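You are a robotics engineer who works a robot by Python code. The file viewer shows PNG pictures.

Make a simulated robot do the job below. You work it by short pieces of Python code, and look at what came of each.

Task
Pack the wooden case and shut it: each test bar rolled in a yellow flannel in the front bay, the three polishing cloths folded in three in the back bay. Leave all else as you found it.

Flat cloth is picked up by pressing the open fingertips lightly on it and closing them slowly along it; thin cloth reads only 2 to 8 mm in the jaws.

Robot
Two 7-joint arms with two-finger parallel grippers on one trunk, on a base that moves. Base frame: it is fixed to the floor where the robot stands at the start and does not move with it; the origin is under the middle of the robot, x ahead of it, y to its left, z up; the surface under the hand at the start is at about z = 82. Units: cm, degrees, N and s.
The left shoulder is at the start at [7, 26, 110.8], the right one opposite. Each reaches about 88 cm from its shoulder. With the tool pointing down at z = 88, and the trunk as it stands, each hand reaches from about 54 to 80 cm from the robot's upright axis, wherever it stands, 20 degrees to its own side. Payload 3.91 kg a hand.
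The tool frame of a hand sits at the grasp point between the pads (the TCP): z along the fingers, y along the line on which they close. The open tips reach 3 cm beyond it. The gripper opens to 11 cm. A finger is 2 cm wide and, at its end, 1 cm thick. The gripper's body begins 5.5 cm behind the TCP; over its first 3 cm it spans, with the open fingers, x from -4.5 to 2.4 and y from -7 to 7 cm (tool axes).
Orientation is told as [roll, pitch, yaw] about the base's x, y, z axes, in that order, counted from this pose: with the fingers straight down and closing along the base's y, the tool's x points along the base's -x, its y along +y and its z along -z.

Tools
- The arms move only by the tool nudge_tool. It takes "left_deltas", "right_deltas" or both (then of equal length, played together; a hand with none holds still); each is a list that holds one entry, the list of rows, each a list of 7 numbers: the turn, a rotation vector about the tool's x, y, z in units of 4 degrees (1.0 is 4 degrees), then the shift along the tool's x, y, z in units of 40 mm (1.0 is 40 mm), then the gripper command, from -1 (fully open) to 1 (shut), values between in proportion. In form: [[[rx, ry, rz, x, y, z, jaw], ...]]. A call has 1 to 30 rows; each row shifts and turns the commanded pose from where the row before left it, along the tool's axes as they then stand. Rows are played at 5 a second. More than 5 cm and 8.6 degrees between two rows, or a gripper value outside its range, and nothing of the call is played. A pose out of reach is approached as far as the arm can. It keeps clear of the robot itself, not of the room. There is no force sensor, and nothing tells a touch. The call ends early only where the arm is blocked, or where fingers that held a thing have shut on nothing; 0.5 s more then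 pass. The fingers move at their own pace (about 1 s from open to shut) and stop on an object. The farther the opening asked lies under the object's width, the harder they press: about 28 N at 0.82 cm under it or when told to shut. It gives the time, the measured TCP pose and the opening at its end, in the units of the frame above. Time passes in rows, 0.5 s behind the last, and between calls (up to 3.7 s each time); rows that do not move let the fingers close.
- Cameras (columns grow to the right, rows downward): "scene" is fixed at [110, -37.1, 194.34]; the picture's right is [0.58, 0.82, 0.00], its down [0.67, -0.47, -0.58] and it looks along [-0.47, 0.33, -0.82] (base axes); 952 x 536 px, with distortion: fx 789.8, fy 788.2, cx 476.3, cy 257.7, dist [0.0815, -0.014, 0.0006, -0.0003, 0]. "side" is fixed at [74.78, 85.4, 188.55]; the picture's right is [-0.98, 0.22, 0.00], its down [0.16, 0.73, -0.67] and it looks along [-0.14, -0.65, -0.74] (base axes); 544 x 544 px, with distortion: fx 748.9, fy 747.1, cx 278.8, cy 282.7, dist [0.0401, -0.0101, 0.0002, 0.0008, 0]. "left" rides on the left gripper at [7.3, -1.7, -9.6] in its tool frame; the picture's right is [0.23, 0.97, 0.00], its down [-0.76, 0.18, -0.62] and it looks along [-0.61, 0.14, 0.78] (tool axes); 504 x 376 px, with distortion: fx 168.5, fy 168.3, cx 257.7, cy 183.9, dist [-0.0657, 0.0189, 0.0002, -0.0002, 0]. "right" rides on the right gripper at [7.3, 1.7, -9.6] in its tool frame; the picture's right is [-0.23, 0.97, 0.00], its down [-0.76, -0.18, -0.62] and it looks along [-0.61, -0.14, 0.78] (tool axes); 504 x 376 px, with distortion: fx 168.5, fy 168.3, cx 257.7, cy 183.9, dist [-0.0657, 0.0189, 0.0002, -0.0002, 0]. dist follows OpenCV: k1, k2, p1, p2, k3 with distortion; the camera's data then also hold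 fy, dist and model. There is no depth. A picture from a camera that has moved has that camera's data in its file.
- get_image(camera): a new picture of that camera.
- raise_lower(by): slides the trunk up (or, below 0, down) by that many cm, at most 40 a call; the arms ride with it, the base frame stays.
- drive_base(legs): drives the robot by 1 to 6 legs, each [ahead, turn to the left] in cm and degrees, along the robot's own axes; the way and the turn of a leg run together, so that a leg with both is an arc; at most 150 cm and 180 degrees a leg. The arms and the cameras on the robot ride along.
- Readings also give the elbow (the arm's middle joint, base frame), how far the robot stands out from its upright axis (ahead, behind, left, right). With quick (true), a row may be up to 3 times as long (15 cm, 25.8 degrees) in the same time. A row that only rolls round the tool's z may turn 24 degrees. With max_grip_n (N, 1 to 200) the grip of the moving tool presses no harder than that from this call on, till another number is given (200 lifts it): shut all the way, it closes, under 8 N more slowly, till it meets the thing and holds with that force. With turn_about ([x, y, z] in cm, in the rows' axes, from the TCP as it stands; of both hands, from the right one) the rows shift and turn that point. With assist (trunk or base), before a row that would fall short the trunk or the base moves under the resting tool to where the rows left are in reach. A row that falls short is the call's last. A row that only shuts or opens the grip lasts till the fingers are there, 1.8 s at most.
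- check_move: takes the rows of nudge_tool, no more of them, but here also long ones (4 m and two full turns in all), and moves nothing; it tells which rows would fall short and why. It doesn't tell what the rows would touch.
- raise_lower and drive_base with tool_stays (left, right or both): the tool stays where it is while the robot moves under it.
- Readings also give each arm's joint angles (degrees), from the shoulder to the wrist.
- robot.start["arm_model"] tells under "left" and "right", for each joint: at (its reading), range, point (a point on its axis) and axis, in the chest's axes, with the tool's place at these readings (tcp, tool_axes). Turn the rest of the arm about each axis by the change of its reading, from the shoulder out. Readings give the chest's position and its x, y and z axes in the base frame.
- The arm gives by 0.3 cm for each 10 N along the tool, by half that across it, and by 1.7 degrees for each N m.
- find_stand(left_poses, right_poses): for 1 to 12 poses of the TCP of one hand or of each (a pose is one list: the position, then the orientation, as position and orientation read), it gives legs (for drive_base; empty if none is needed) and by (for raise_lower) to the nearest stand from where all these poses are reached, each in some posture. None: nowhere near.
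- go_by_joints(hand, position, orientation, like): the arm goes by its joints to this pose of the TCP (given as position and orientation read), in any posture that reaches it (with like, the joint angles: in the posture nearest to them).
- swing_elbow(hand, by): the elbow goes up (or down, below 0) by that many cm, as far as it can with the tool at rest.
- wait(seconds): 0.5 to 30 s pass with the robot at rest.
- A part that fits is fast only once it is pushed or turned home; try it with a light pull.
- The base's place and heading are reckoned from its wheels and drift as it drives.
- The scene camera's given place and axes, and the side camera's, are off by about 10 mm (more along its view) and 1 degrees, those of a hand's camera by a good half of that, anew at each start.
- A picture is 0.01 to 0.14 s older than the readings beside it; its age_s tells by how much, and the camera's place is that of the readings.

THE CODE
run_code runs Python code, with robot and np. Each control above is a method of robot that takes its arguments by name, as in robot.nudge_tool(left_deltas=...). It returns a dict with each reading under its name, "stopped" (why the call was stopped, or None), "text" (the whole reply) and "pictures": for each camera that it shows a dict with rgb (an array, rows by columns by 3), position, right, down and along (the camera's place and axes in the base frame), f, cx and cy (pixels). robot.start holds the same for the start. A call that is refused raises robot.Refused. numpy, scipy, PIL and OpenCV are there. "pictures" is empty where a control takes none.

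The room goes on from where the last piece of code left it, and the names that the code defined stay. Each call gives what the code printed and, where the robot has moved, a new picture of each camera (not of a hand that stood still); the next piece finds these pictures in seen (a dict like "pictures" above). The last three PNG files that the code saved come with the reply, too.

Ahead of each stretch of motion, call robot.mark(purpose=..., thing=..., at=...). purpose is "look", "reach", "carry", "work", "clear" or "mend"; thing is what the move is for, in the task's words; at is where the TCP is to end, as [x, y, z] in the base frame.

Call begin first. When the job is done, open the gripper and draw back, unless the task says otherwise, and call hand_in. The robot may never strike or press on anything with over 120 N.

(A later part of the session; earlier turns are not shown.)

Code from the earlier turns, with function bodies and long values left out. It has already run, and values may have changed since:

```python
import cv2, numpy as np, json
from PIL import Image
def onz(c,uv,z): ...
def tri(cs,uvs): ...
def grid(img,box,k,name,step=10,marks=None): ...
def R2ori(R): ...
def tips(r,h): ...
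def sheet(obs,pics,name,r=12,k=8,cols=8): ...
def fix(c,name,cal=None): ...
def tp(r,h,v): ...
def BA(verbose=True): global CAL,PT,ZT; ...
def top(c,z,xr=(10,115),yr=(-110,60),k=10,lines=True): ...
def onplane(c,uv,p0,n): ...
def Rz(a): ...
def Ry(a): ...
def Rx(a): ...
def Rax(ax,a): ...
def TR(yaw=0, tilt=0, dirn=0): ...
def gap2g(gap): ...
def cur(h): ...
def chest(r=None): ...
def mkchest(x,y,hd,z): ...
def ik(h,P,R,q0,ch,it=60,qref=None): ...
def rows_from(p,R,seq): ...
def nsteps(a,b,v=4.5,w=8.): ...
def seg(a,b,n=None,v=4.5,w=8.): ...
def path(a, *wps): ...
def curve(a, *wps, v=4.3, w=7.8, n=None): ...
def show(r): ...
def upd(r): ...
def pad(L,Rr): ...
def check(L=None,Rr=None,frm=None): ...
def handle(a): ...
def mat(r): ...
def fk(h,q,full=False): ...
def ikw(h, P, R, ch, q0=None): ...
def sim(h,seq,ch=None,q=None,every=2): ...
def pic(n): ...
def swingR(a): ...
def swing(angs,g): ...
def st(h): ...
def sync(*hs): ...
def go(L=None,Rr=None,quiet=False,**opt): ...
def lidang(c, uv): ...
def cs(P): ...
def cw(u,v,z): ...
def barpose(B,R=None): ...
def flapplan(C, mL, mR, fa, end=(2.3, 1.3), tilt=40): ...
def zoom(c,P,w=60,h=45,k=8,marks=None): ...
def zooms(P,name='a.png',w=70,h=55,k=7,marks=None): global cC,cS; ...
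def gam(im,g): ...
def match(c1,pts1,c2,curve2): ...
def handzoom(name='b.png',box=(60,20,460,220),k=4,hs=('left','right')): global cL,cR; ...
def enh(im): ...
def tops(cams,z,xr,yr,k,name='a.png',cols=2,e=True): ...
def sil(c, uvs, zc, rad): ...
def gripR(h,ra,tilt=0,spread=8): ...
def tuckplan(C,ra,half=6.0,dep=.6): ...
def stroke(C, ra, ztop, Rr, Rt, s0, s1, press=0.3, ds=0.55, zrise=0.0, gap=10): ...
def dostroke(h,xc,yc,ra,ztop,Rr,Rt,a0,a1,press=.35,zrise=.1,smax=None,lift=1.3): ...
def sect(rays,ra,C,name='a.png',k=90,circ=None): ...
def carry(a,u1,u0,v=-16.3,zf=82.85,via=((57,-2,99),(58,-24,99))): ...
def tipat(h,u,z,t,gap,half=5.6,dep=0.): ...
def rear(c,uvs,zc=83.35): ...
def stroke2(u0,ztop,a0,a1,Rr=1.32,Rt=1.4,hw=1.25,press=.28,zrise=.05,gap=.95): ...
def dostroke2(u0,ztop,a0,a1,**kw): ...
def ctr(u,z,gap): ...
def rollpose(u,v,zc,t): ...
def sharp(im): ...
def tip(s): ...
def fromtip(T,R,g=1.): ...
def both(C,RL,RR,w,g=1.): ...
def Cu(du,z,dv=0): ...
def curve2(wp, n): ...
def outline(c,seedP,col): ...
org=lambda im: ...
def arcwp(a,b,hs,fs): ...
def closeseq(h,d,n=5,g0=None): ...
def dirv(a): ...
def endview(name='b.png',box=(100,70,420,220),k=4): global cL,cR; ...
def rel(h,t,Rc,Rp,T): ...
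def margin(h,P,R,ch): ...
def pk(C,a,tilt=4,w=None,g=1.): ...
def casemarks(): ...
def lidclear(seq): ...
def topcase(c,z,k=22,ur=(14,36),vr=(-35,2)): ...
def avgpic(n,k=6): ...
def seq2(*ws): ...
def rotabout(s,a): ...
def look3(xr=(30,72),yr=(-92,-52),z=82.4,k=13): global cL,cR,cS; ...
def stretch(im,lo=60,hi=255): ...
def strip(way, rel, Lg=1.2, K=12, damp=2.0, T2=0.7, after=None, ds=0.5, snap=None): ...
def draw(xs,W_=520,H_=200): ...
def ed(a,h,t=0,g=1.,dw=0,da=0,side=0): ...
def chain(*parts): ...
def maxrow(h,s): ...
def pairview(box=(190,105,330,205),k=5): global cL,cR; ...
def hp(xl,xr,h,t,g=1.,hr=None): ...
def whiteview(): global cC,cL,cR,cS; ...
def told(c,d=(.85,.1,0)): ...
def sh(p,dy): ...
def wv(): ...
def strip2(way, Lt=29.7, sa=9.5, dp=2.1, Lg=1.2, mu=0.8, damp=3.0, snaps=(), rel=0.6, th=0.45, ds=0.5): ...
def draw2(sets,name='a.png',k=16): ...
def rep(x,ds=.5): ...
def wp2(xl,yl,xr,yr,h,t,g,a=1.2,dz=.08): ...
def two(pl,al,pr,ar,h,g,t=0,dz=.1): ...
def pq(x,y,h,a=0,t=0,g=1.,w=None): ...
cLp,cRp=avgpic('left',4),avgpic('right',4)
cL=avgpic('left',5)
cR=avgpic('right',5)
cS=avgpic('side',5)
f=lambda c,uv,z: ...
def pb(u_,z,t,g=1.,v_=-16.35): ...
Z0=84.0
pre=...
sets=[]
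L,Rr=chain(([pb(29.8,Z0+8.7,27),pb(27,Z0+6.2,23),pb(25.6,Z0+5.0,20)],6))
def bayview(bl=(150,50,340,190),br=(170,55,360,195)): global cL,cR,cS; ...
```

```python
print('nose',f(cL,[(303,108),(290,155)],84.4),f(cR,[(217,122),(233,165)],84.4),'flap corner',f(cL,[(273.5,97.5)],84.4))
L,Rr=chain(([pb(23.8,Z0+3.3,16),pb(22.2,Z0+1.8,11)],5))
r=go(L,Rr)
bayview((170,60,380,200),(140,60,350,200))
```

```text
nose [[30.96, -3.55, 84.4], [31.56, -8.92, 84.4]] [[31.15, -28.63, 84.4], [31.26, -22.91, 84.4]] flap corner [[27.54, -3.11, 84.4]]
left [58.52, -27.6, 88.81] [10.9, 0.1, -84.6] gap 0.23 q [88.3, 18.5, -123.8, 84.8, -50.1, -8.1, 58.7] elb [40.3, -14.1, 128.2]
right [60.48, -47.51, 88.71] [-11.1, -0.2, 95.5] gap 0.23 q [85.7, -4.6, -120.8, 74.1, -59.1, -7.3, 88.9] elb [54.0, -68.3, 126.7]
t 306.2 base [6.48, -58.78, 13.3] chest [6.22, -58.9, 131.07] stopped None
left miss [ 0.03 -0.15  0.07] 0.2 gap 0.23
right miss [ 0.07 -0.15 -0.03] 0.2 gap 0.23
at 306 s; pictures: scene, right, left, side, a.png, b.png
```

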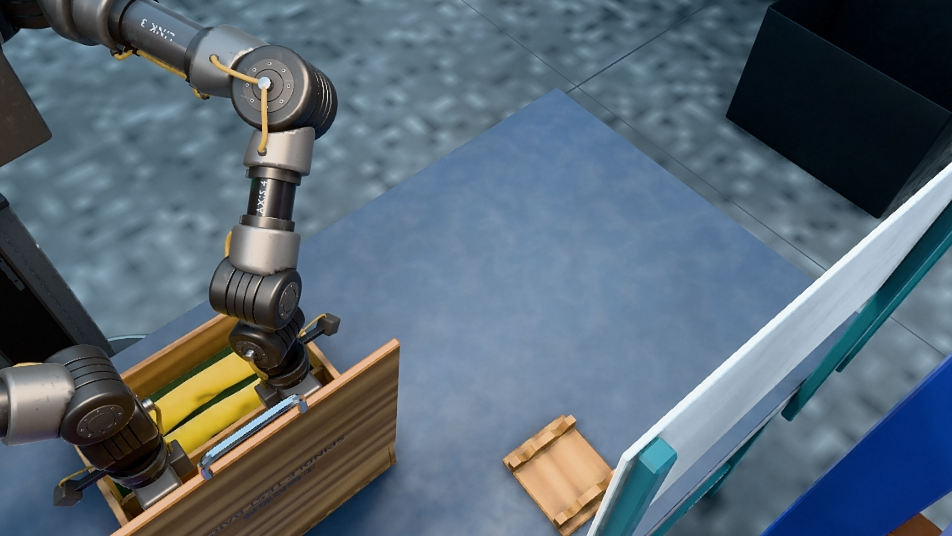

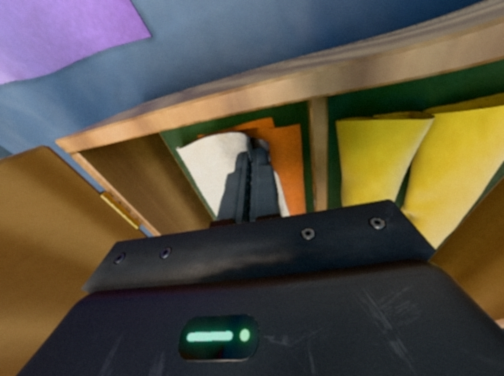

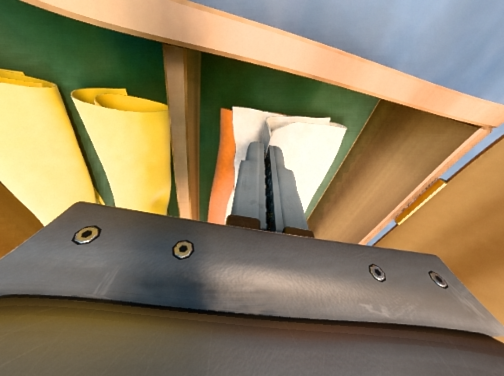

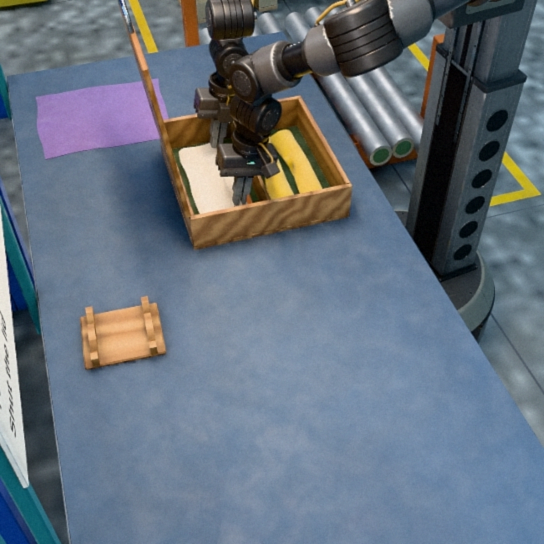

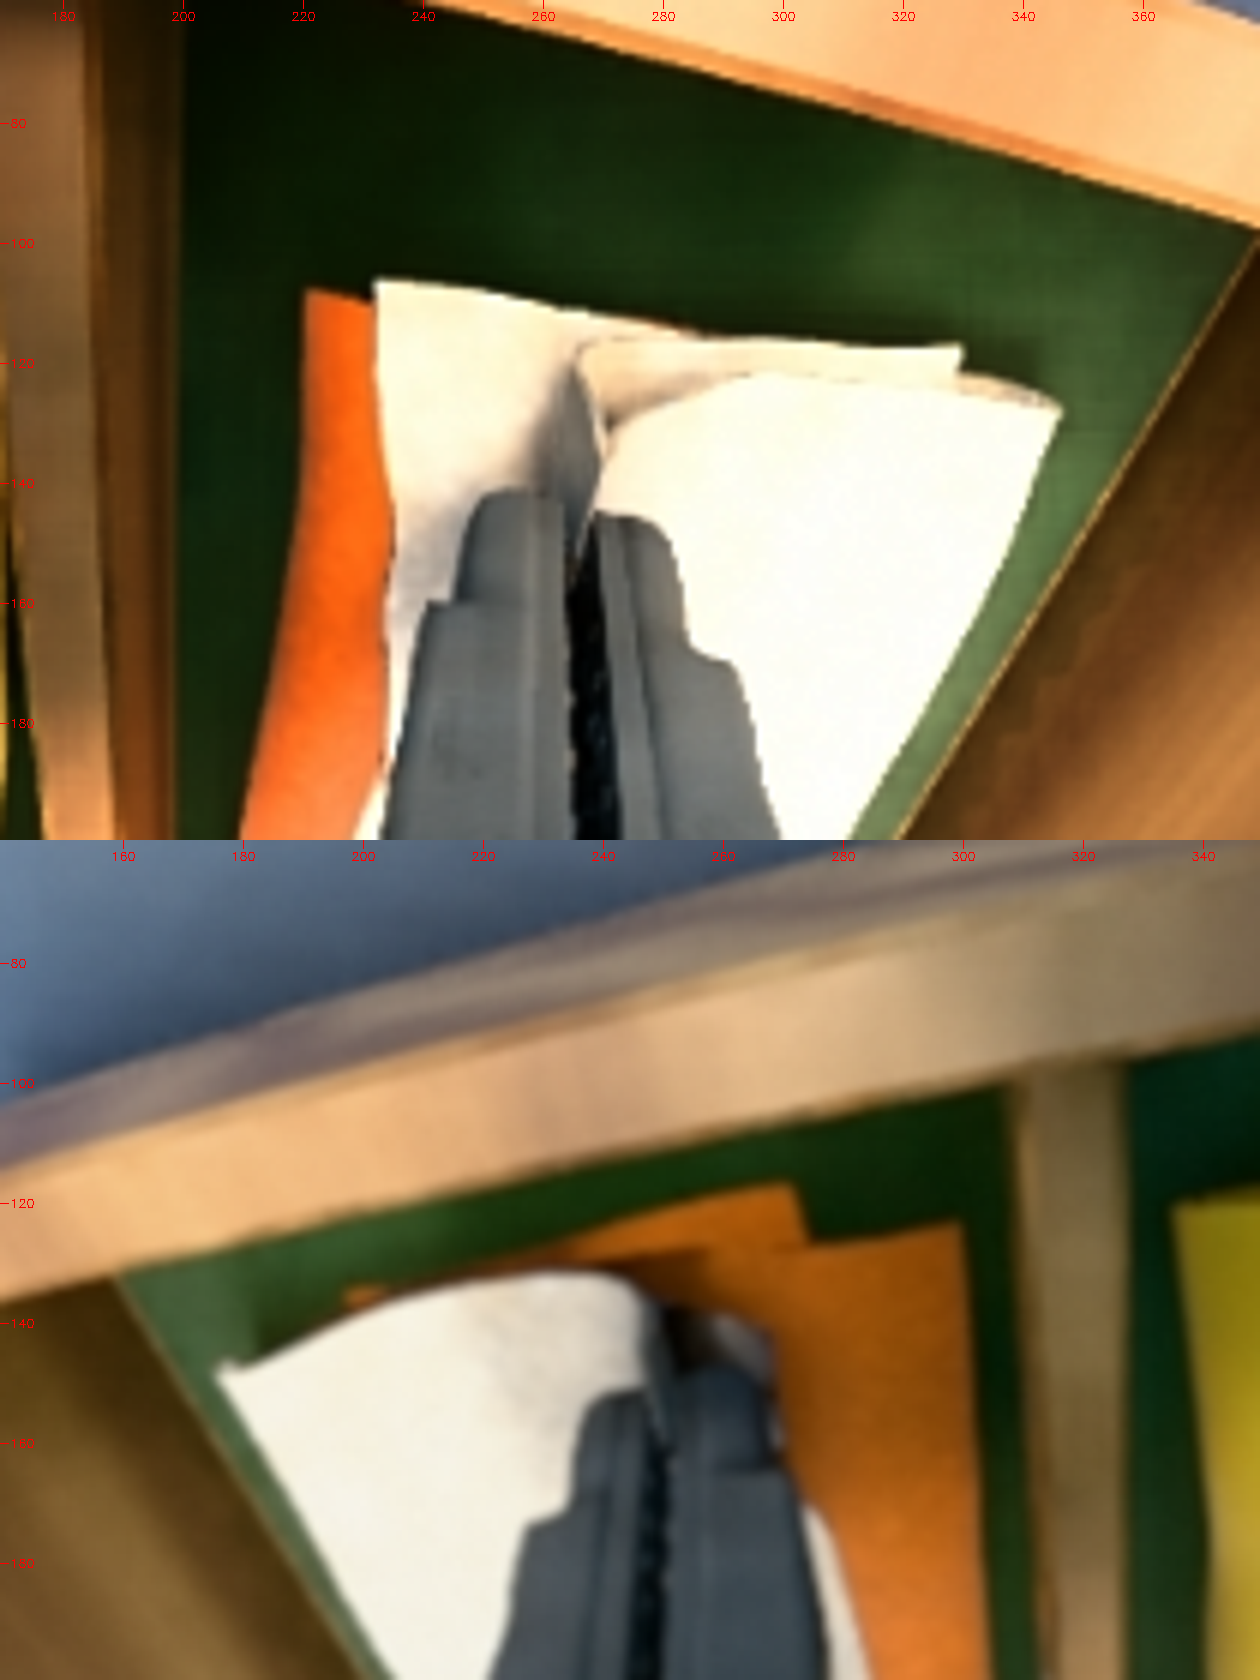

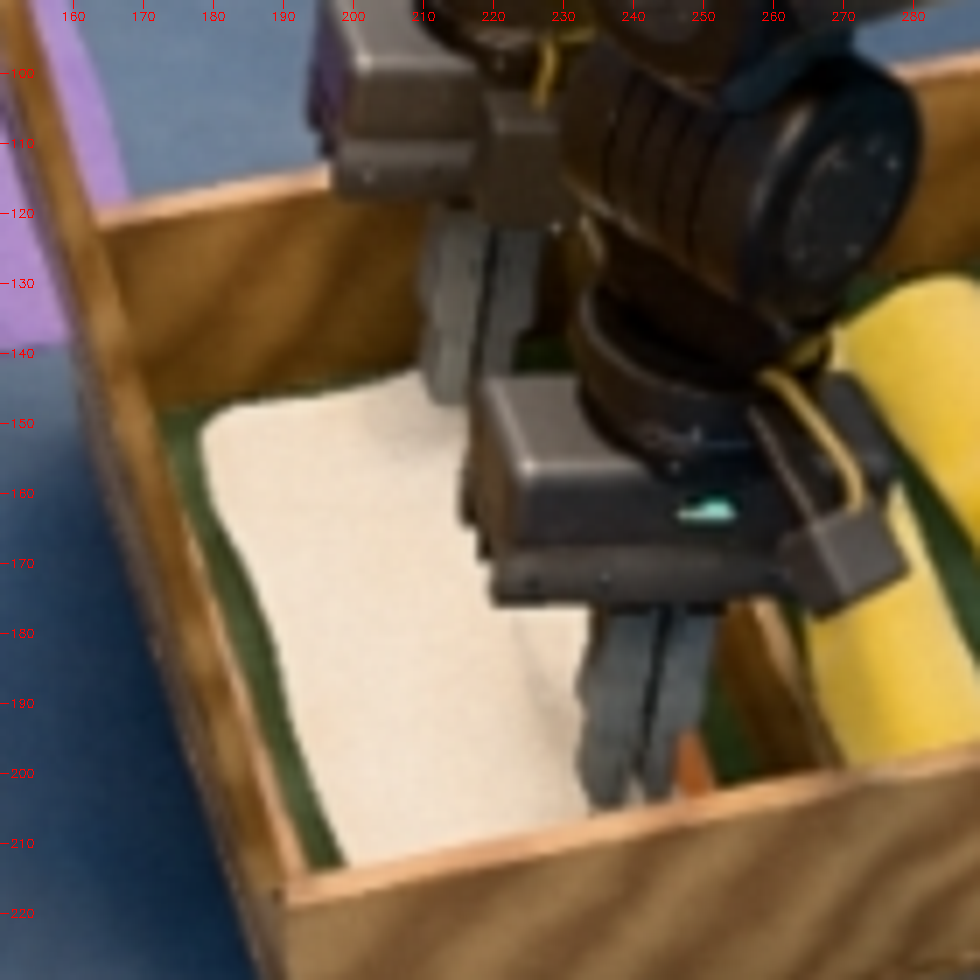

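```python
g26=gap2g(2.6)
L,Rr=chain(([pb(21.9,Z0+1.7,7)],1),([pb(21.4,Z0+1.7,3,g26)],3),([pb(21.3,Z0+5,3,g26),pb(21.3,Z0+9,3,g26),pb(20.5,Z0+13.5,4,g26)],5))
print(maxrow('left',L))
robot.mark(purpose='clear',thing='white polishing cloth',at=list(np.round(L[-1][0],1)))
r=go(L,Rr)
cL=avgpic('left',4);cR=avgpic('right',4);cS=avgpic('side',4)
Image.fromarray(np.vstack([grid(gam(cL['rgb'],1.5),(200,40,400,180),6,None,step=20),grid(cR['rgb'],(120,45,320,185),6,None,step=20)])).save('a.png')
Image.fromarray(np.hstack([topcase(cL,85,k=16),topcase(cR,85,k=16),topcase(told(cS,(.2,0,.4)),85,k=16)])).save('b.png')
Image.fromarray(np.hstack([top(cLp,82.2,(62,108),(-88,-50),14),top(cRp,82.2,(62,108),(-88,-50),14),top(told(cS),82.2,(62,108),(-88,-50),14)])).save('c.png')
```

```text
(np.float64(4.0), np.float64(2.4))
left [57.13, -27.73, 100.59] [4.1, 0.0, -84.6] gap 2.57 q [99.9, 20.8, -117.5, 91.8, -63.9, 4.9, 62.6] elb [39.4, -13.0, 136.2]
right [59.12, -47.65, 100.51] [-3.9, 0.1, 95.4] gap 2.57 q [97.2, -1.6, -112.3, 81.8, -68.9, 6.3, 92.0] elb [54.7, -69.9, 134.9]
t 308.5 base [6.48, -58.78, 13.3] chest [6.2, -58.89, 131.31] stopped None
left miss [-0.03 -0.15  0.1 ] 0.1 gap 2.57
right miss [ 0.04 -0.16  0.02] 0.2 gap 2.57
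at 309 s; pictures: scene, right, left, side, a.png, b.png, c.png
```

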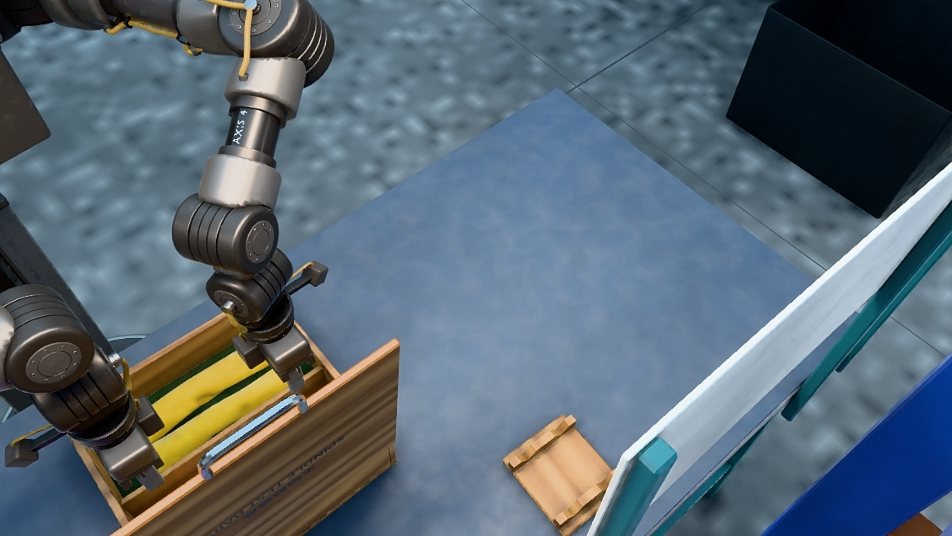

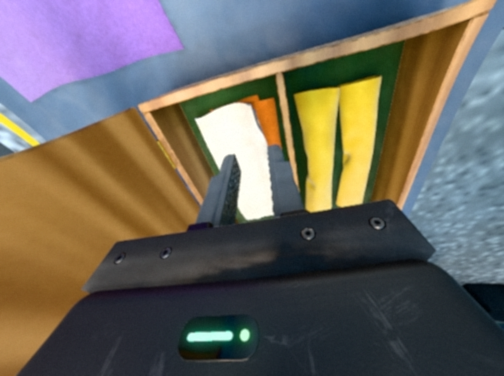

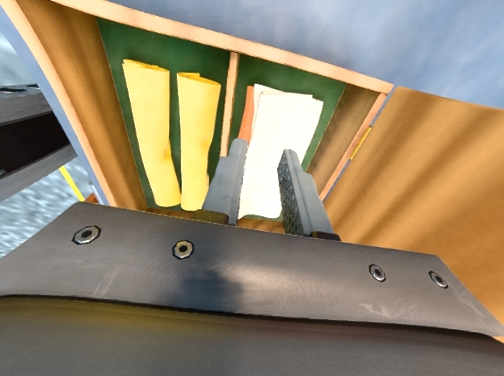

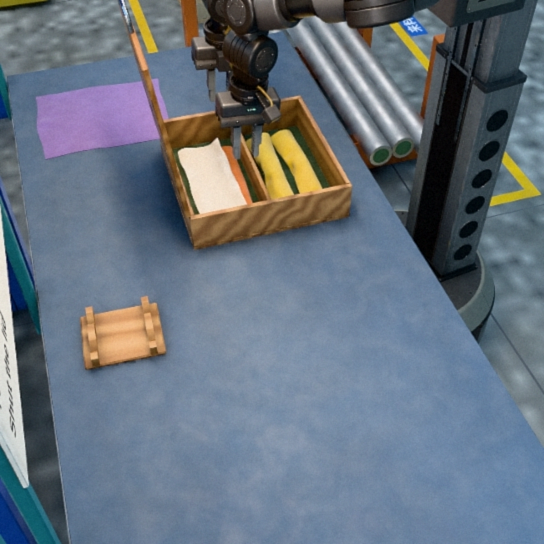

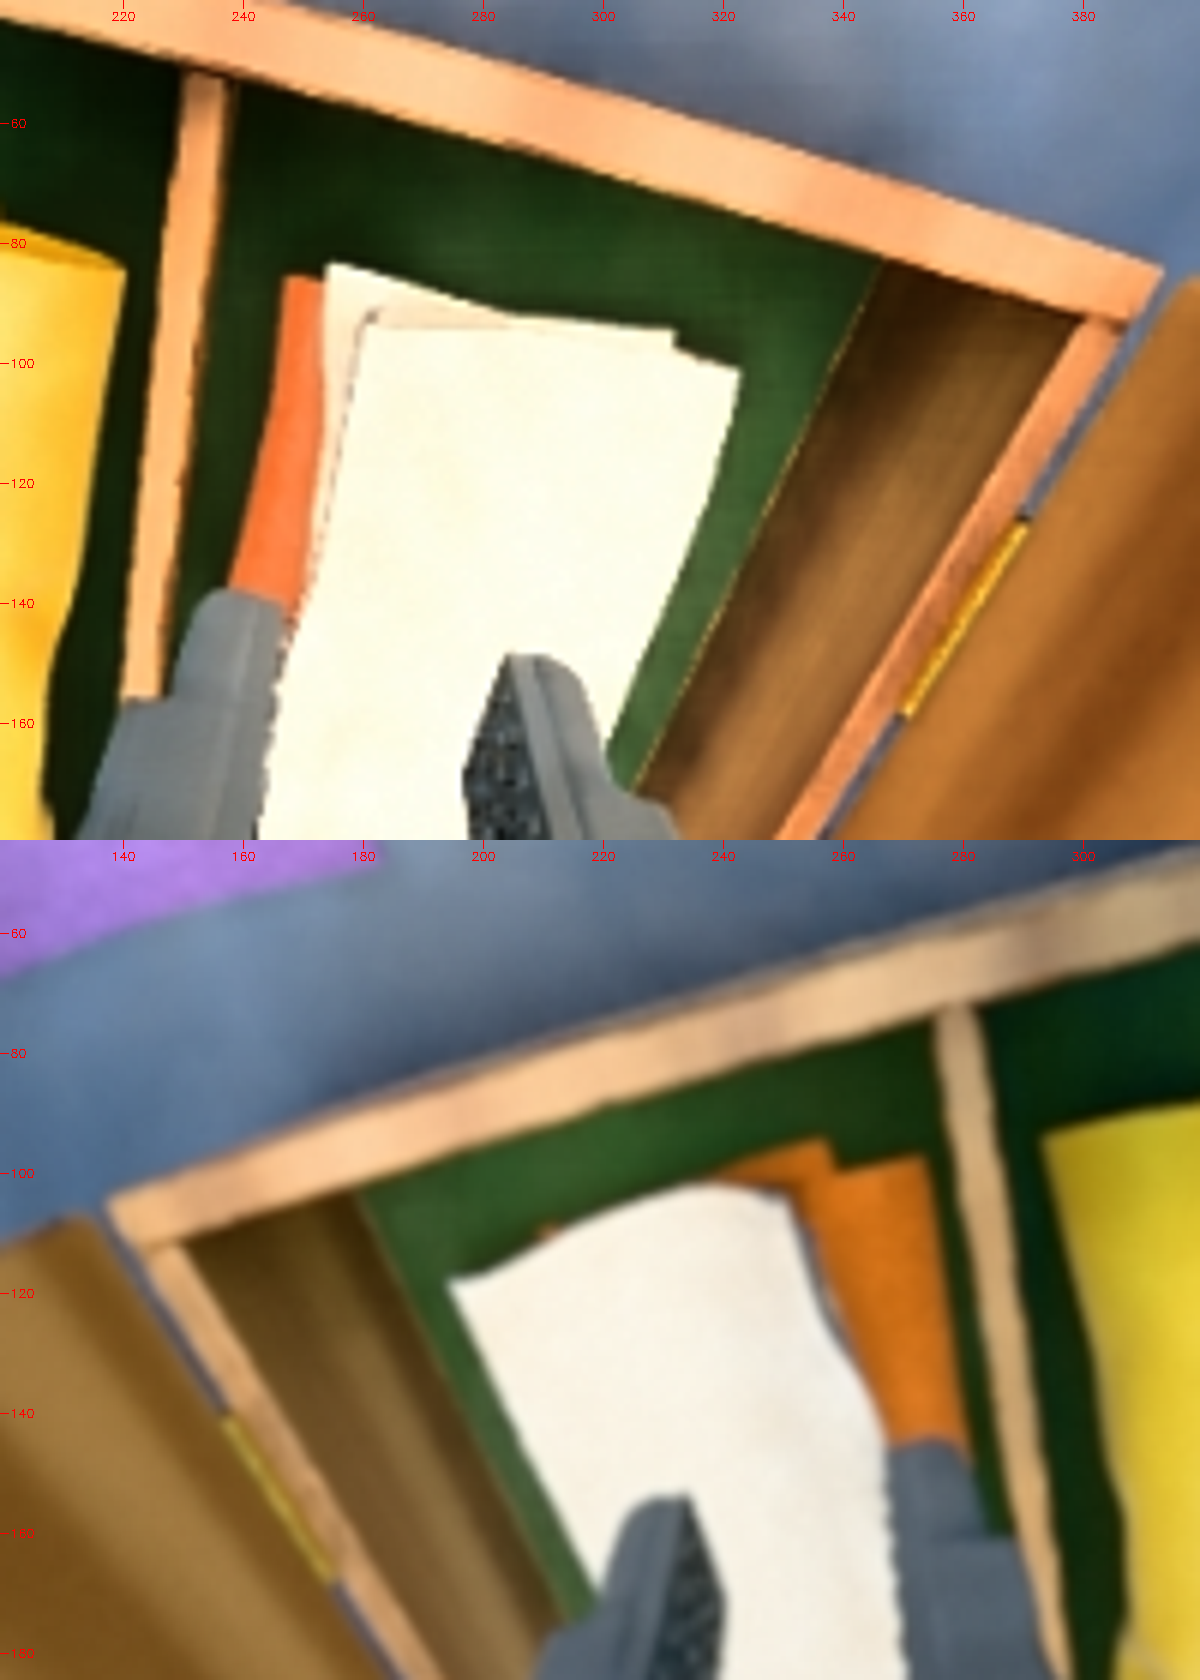

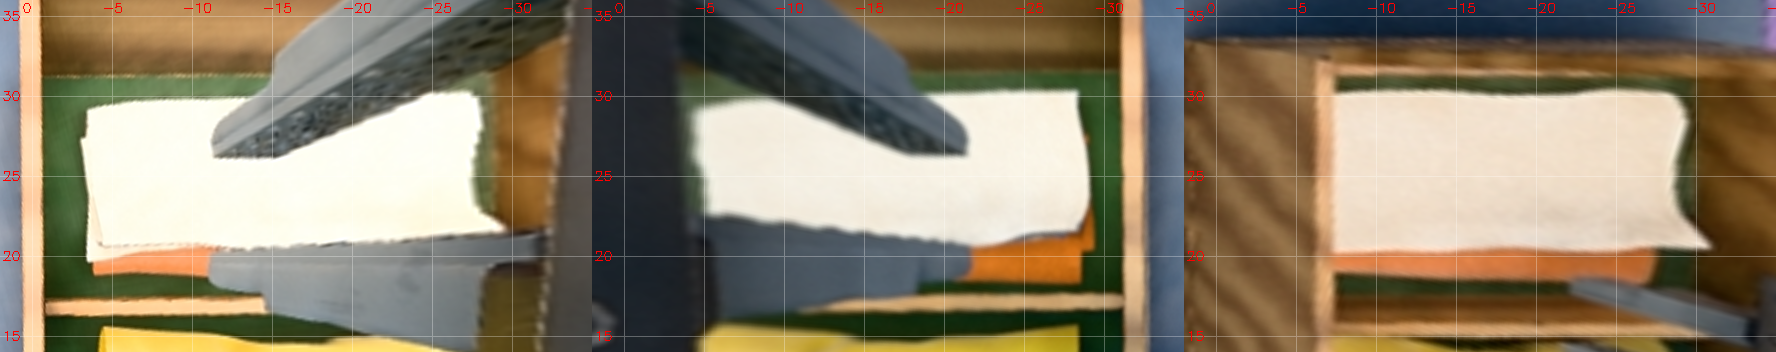

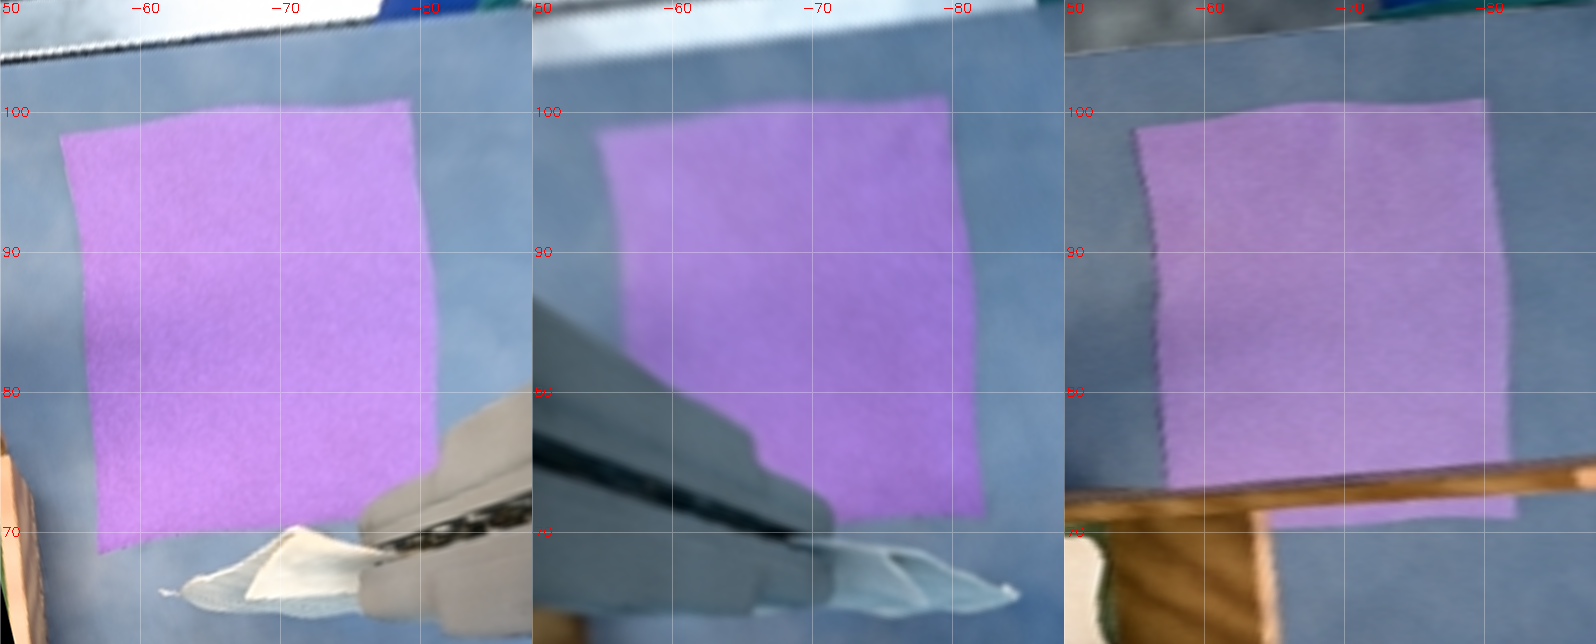

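```python
Image.fromarray(np.hstack([grid(gam(cL['rgb'],1.5),(225,180,295,230),12,None),grid(cS['rgb'],(170,125,240,175),12,None)])).save('a.png')
P,e=tri([told(cS,(.2,0,.4)),cR],[(217.5,138.5),(250,104)]);print(cs(P),e)
P,e=tri([told(cS,(.2,0,.4)),cR],[(178,150),(194,117.5)]);print(cs(P),e)
for hd in(13.3,6,0,-6,-12.8):
  for cz in(131,124):
    ch=mkchest(6.2,-58.9,hd,cz);o=[]
    for C,t,w in(([74.3,-70,83.2],28,16),([74.3,-70,83.2],20,16),([58,-72,82],0,20.4),([54,-72,82],0,20.4),([48,-72,82],0,20.4),([48,-72,82.5],8,16)):
        o.append([round(margin(h,*p[:2],ch)) for h,p in zip(('left','right'),pk(C,4,t,w))])
    print(hd,cz,o)
```

```text
[ 21.16 -28.6   86.44] [0.25 0.25]
[ 30.05 -28.52  85.38] [0.09 0.09]
13.3 131 [[-19, 41], [-23, 34], [-12, 23], [-4, 23], [2, 22], [-1, 20]]
13.3 124 [[-13, 31], [-23, 27], [-7, 19], [-2, 19], [2, 16], [-3, 10]]
6 131 [[-6, 41], [-11, 33], [4, 23], [7, 22], [9, 21], [6, 21]]
6 124 [[2, 32], [-12, 27], [6, 20], [8, 20], [9, 19], [5, 16]]
0 131 [[10, 41], [-4, 33], [13, 22], [15, 22], [15, 21], [11, 22]]
0 124 [[12, 33], [7, 28], [14, 21], [15, 20], [15, 20], [10, 20]]
-6 131 [[19, 35], [15, 29], [20, 22], [20, 22], [19, 22], [16, 22]]
-6 124 [[21, 33], [18, 28], [20, 21], [20, 21], [20, 20], [15, 21]]
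-12.8 131 [[26, 23], [24, 12], [21, 21], [21, 22], [20, 22], [18, 22]]
-12.8 124 [[20, 26], [20, 19], [21, 20], [21, 21], [21, 21], [19, 21]]
at 309 s; pictures: a.png
```

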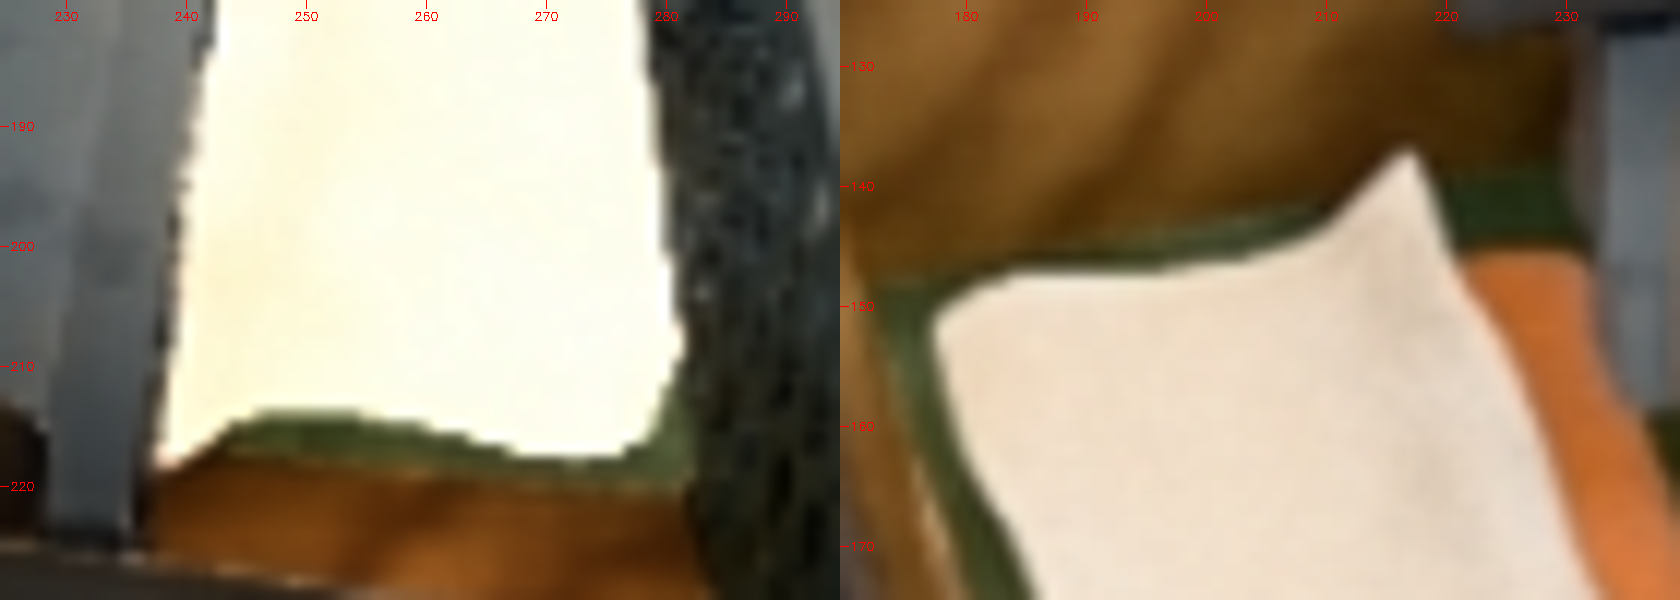

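```python
g26=gap2g(2.6)
def pp(C,a,t,w,g,dz=.08):
    l,r_=pk(C,a,t,w,g);return l,(r_[0]+[0,0,dz],r_[1],r_[2])
A=pp([54,-71,96.5],4,12,17,g26)
A0=tuple(rotabout(s,19.3) for s in A)
L,Rr=curve2([A0],6)
print(maxrow('left',L),maxrow('right',Rr),lidclear(L),lidclear(Rr),[lidclear([rotabout(L[-1],-a)]) for a in(5,10,15,19.3)]);r=check(L,Rr)
q=sim('left',L,every=5);q=sim('right',Rr,every=5)
for t in(22,25,28):
    D=pp([74.4,-70.3,82.75],4,t,15.8,g26);print(t,tip(D[0]),tip(D[1]),lidclear([D[0]]))
```

```text
(np.float64(3.3), np.float64(3.4)) (np.float64(3.3), np.float64(2.5)) 9.5 8.8 [np.float64(15.5), np.float64(16.6), np.float64(20.4), np.float64(20.4)]
every row is in reach
1 [ 56.2  -30.82 100.32] err 0.0 m 20 [ 100   18 -117   96  -64    2   72] [ 40. -14. 136.]
6 [ 51.43 -47.05  99.43] err 0.0 m 18 [ 101   -5 -117  103  -66   -6  116] [ 44. -29. 137.]
1 [ 58.92 -50.01 100.33] err 0.0 m 19 [  99    2 -116   89  -65    4   93] [ 55. -72. 136.]
6 [ 58.16 -62.66  99.51] err 0.0 m 22 [ 100   22 -118  114  -62  -13   79] [ 57. -85. 136.]
22 [ 73.85 -62.42  82.75] [ 74.95 -78.18  82.83] 0.3
25 [ 73.85 -62.42  82.75] [ 74.95 -78.18  82.83] 0.9
28 [ 73.85 -62.42  82.75] [ 74.95 -78.18  82.83] 1.5
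at 309 s; pictures: scene, side
```

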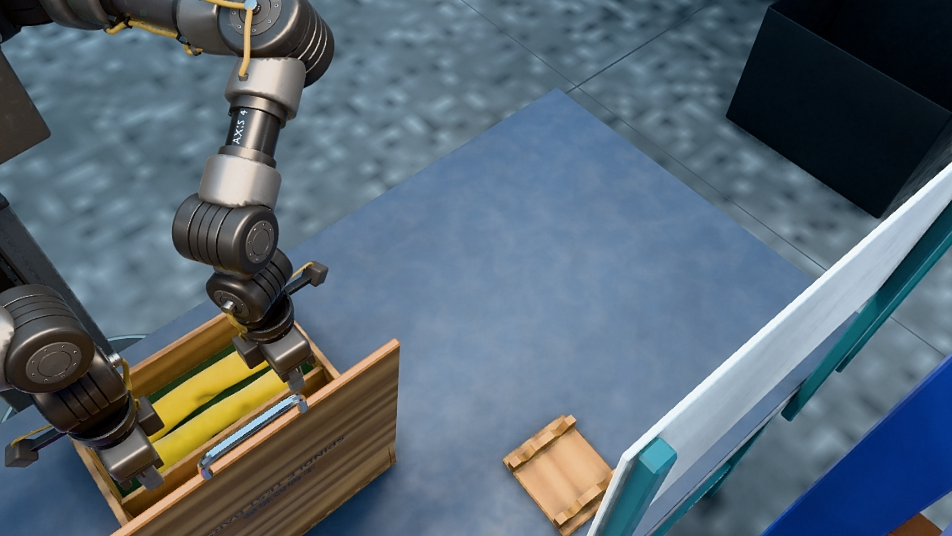

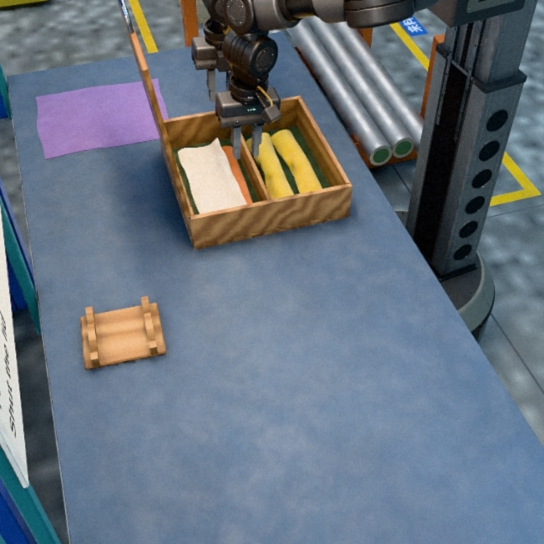

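```python
robot.mark(purpose='reach',thing='purple polishing cloth',at=[72.5,-63,85.4])
r=go(L,Rr,quiet=True)
r=robot.drive_base(legs=[[0,-19.3]]);upd(r);sync();show(r)
cL=avgpic('left',3);cR=avgpic('right',3);cS=pic('side')
Image.fromarray(np.hstack([top(cL,82.2,(58,104),(-88,-48),14),top(cR,82.2,(58,104),(-88,-48),14),top(told(cS),82.2,(58,104),(-88,-48),14)])).save('c.png')
```

```text
left miss [-0.01 -0.22 -0.01] 0.1 gap 2.57
right miss [ 0.04 -0.25 -0.04] 0.1 gap 2.57
left [52.81, -62.76, 99.43] [12.0, -0.1, -85.8] gap 2.57 q [98.5, -4.0, -114.0, 102.7, -69.4, -7.8, 115.6] elb [52.3, -42.8, 135.6]
right [53.98, -79.7, 99.51] [-12.1, 0.0, 94.0] gap 2.57 q [99.4, 22.7, -117.4, 114.4, -62.6, -13.4, 79.3] elb [45.0, -101.0, 135.8]
t 312.7 base [5.98, -58.92, -5.8] chest [6.26, -58.78, 131.3] stopped None
at 313 s; pictures: scene, right, left, side, c.png
```

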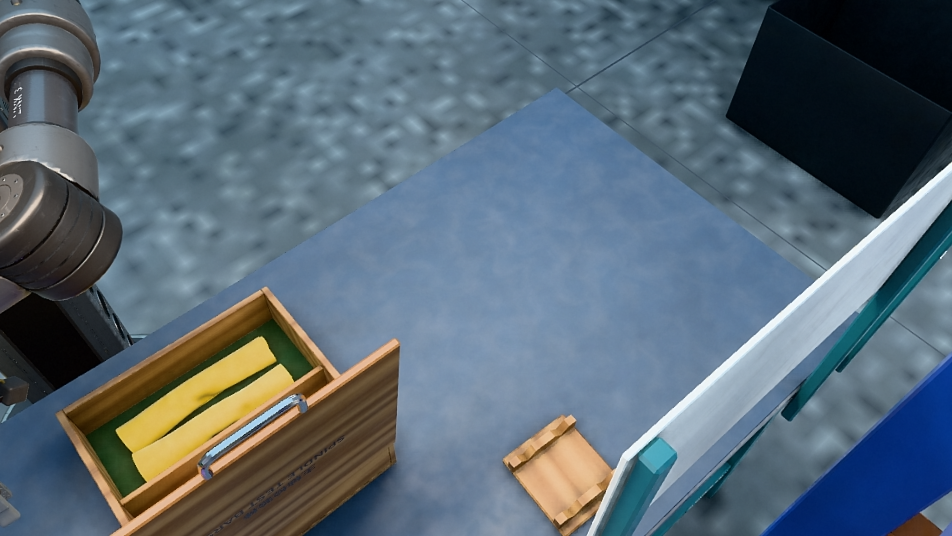

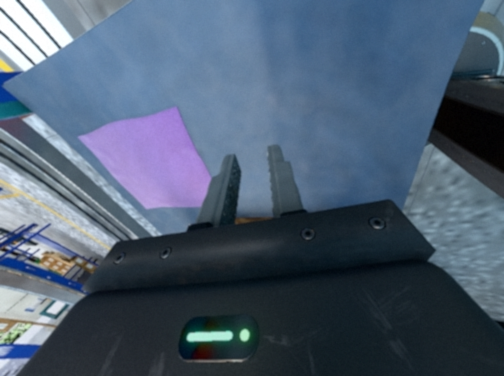

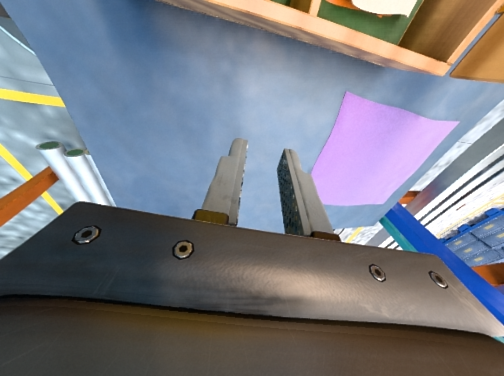

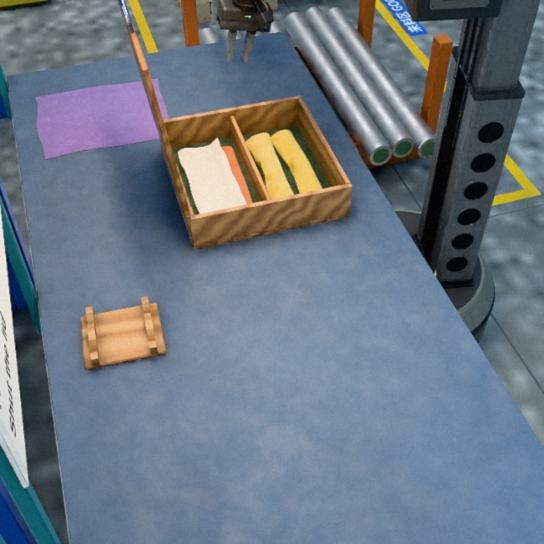

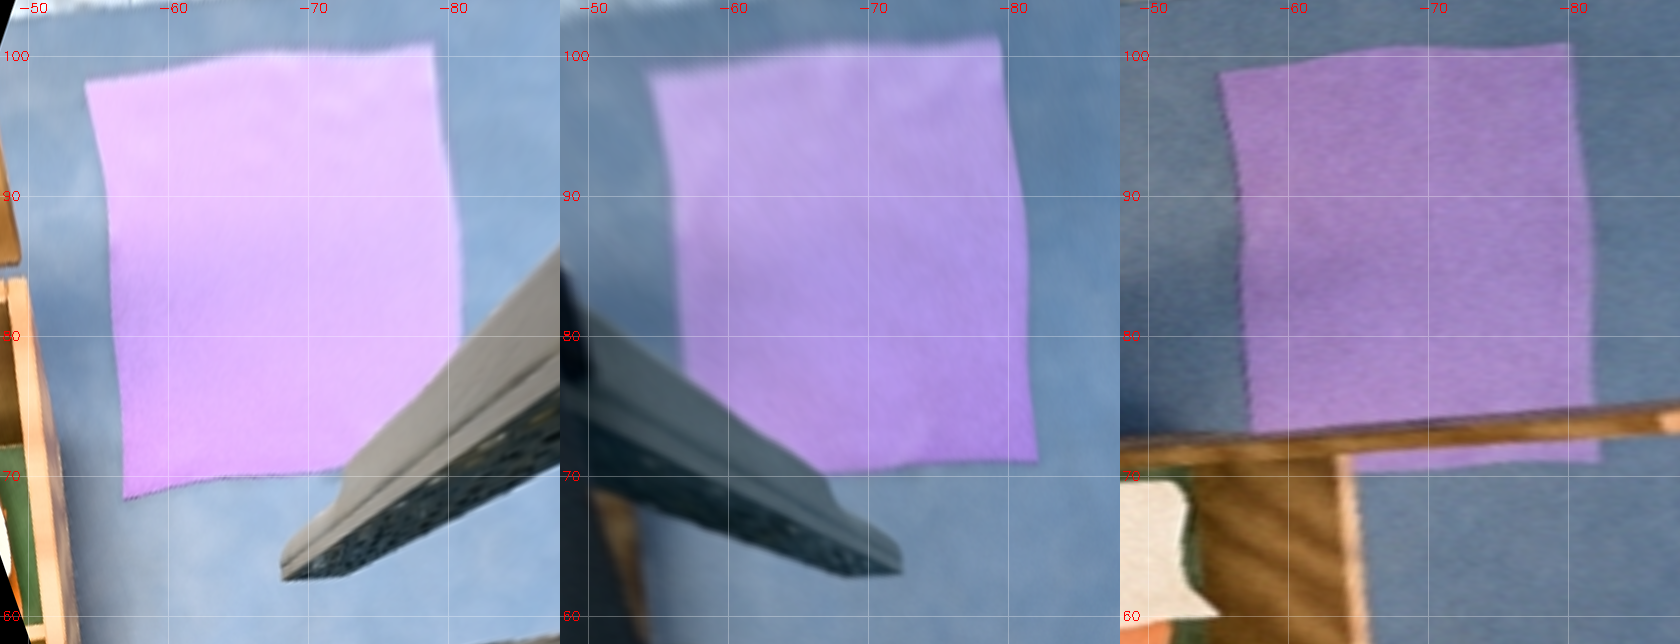

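```python
print('case corner',onz(cL,[(443,75)],90.6),'lid corner',onz(cL,[(451,76)],91))
D=lambda x,y,z,t=30,a=5.3,w=16.3,g=g26:pp([x,y,z],a,t,w,g)
L,Rr=chain(([D(64,-71,91,20,4.5,16.8),D(72,-70.7,86,28),D(73.85,-70.5,83.8)],8),([D(73.85,-70.5,82.95)],2))
print(maxrow('left',L),maxrow('right',Rr),lidclear(L));r=check(L,Rr)
q=sim('left',L,every=9)
if 'every row' in r['text'] and lidclear(L)>1.5:
    r=go(L,Rr)
    handzoom('b.png',box=(100,60,420,220),k=4)
```

```text
case corner [[ 72.33 -52.14  90.6 ]] lid corner [[ 72.9  -52.03  91.  ]]
(np.float64(2.5), np.float64(3.0)) (np.float64(2.5), np.float64(3.0)) 2.9
every row is in reach
1 [ 55.33 -62.74  98.03] err 0.0 m 18 [  98   -5 -118   98  -66   -9  112] [ 52. -43. 135.]
10 [ 71.6  -62.52  85.55] err 0.0 m 19 [  69   -4 -100   50  -55  -37   59] [ 50. -43. 118.]
left [71.63, -62.58, 85.86] [30.3, 0.1, -84.7] gap 2.47 q [77.1, -8.6, -121.5, 51.9, -51.8, -22.4, 76.1] elb [50.5, -45.5, 121.4]
right [73.12, -78.83, 85.99] [-30.3, -0.2, 95.2] gap 2.52 q [79.6, 11.3, -122.8, 64.7, -32.9, -17.2, 44.7] elb [46.7, -94.0, 122.8]
t 315.0 base [5.98, -58.92, -5.8] chest [6.07, -58.92, 131.25] stopped None
left miss [ 0.03 -0.06  0.31] 0.3 gap 2.47
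right miss [ 0.01 -0.08  0.36] 0.4 gap 2.52
at 315 s; pictures: scene, right, left, side, b.png
```

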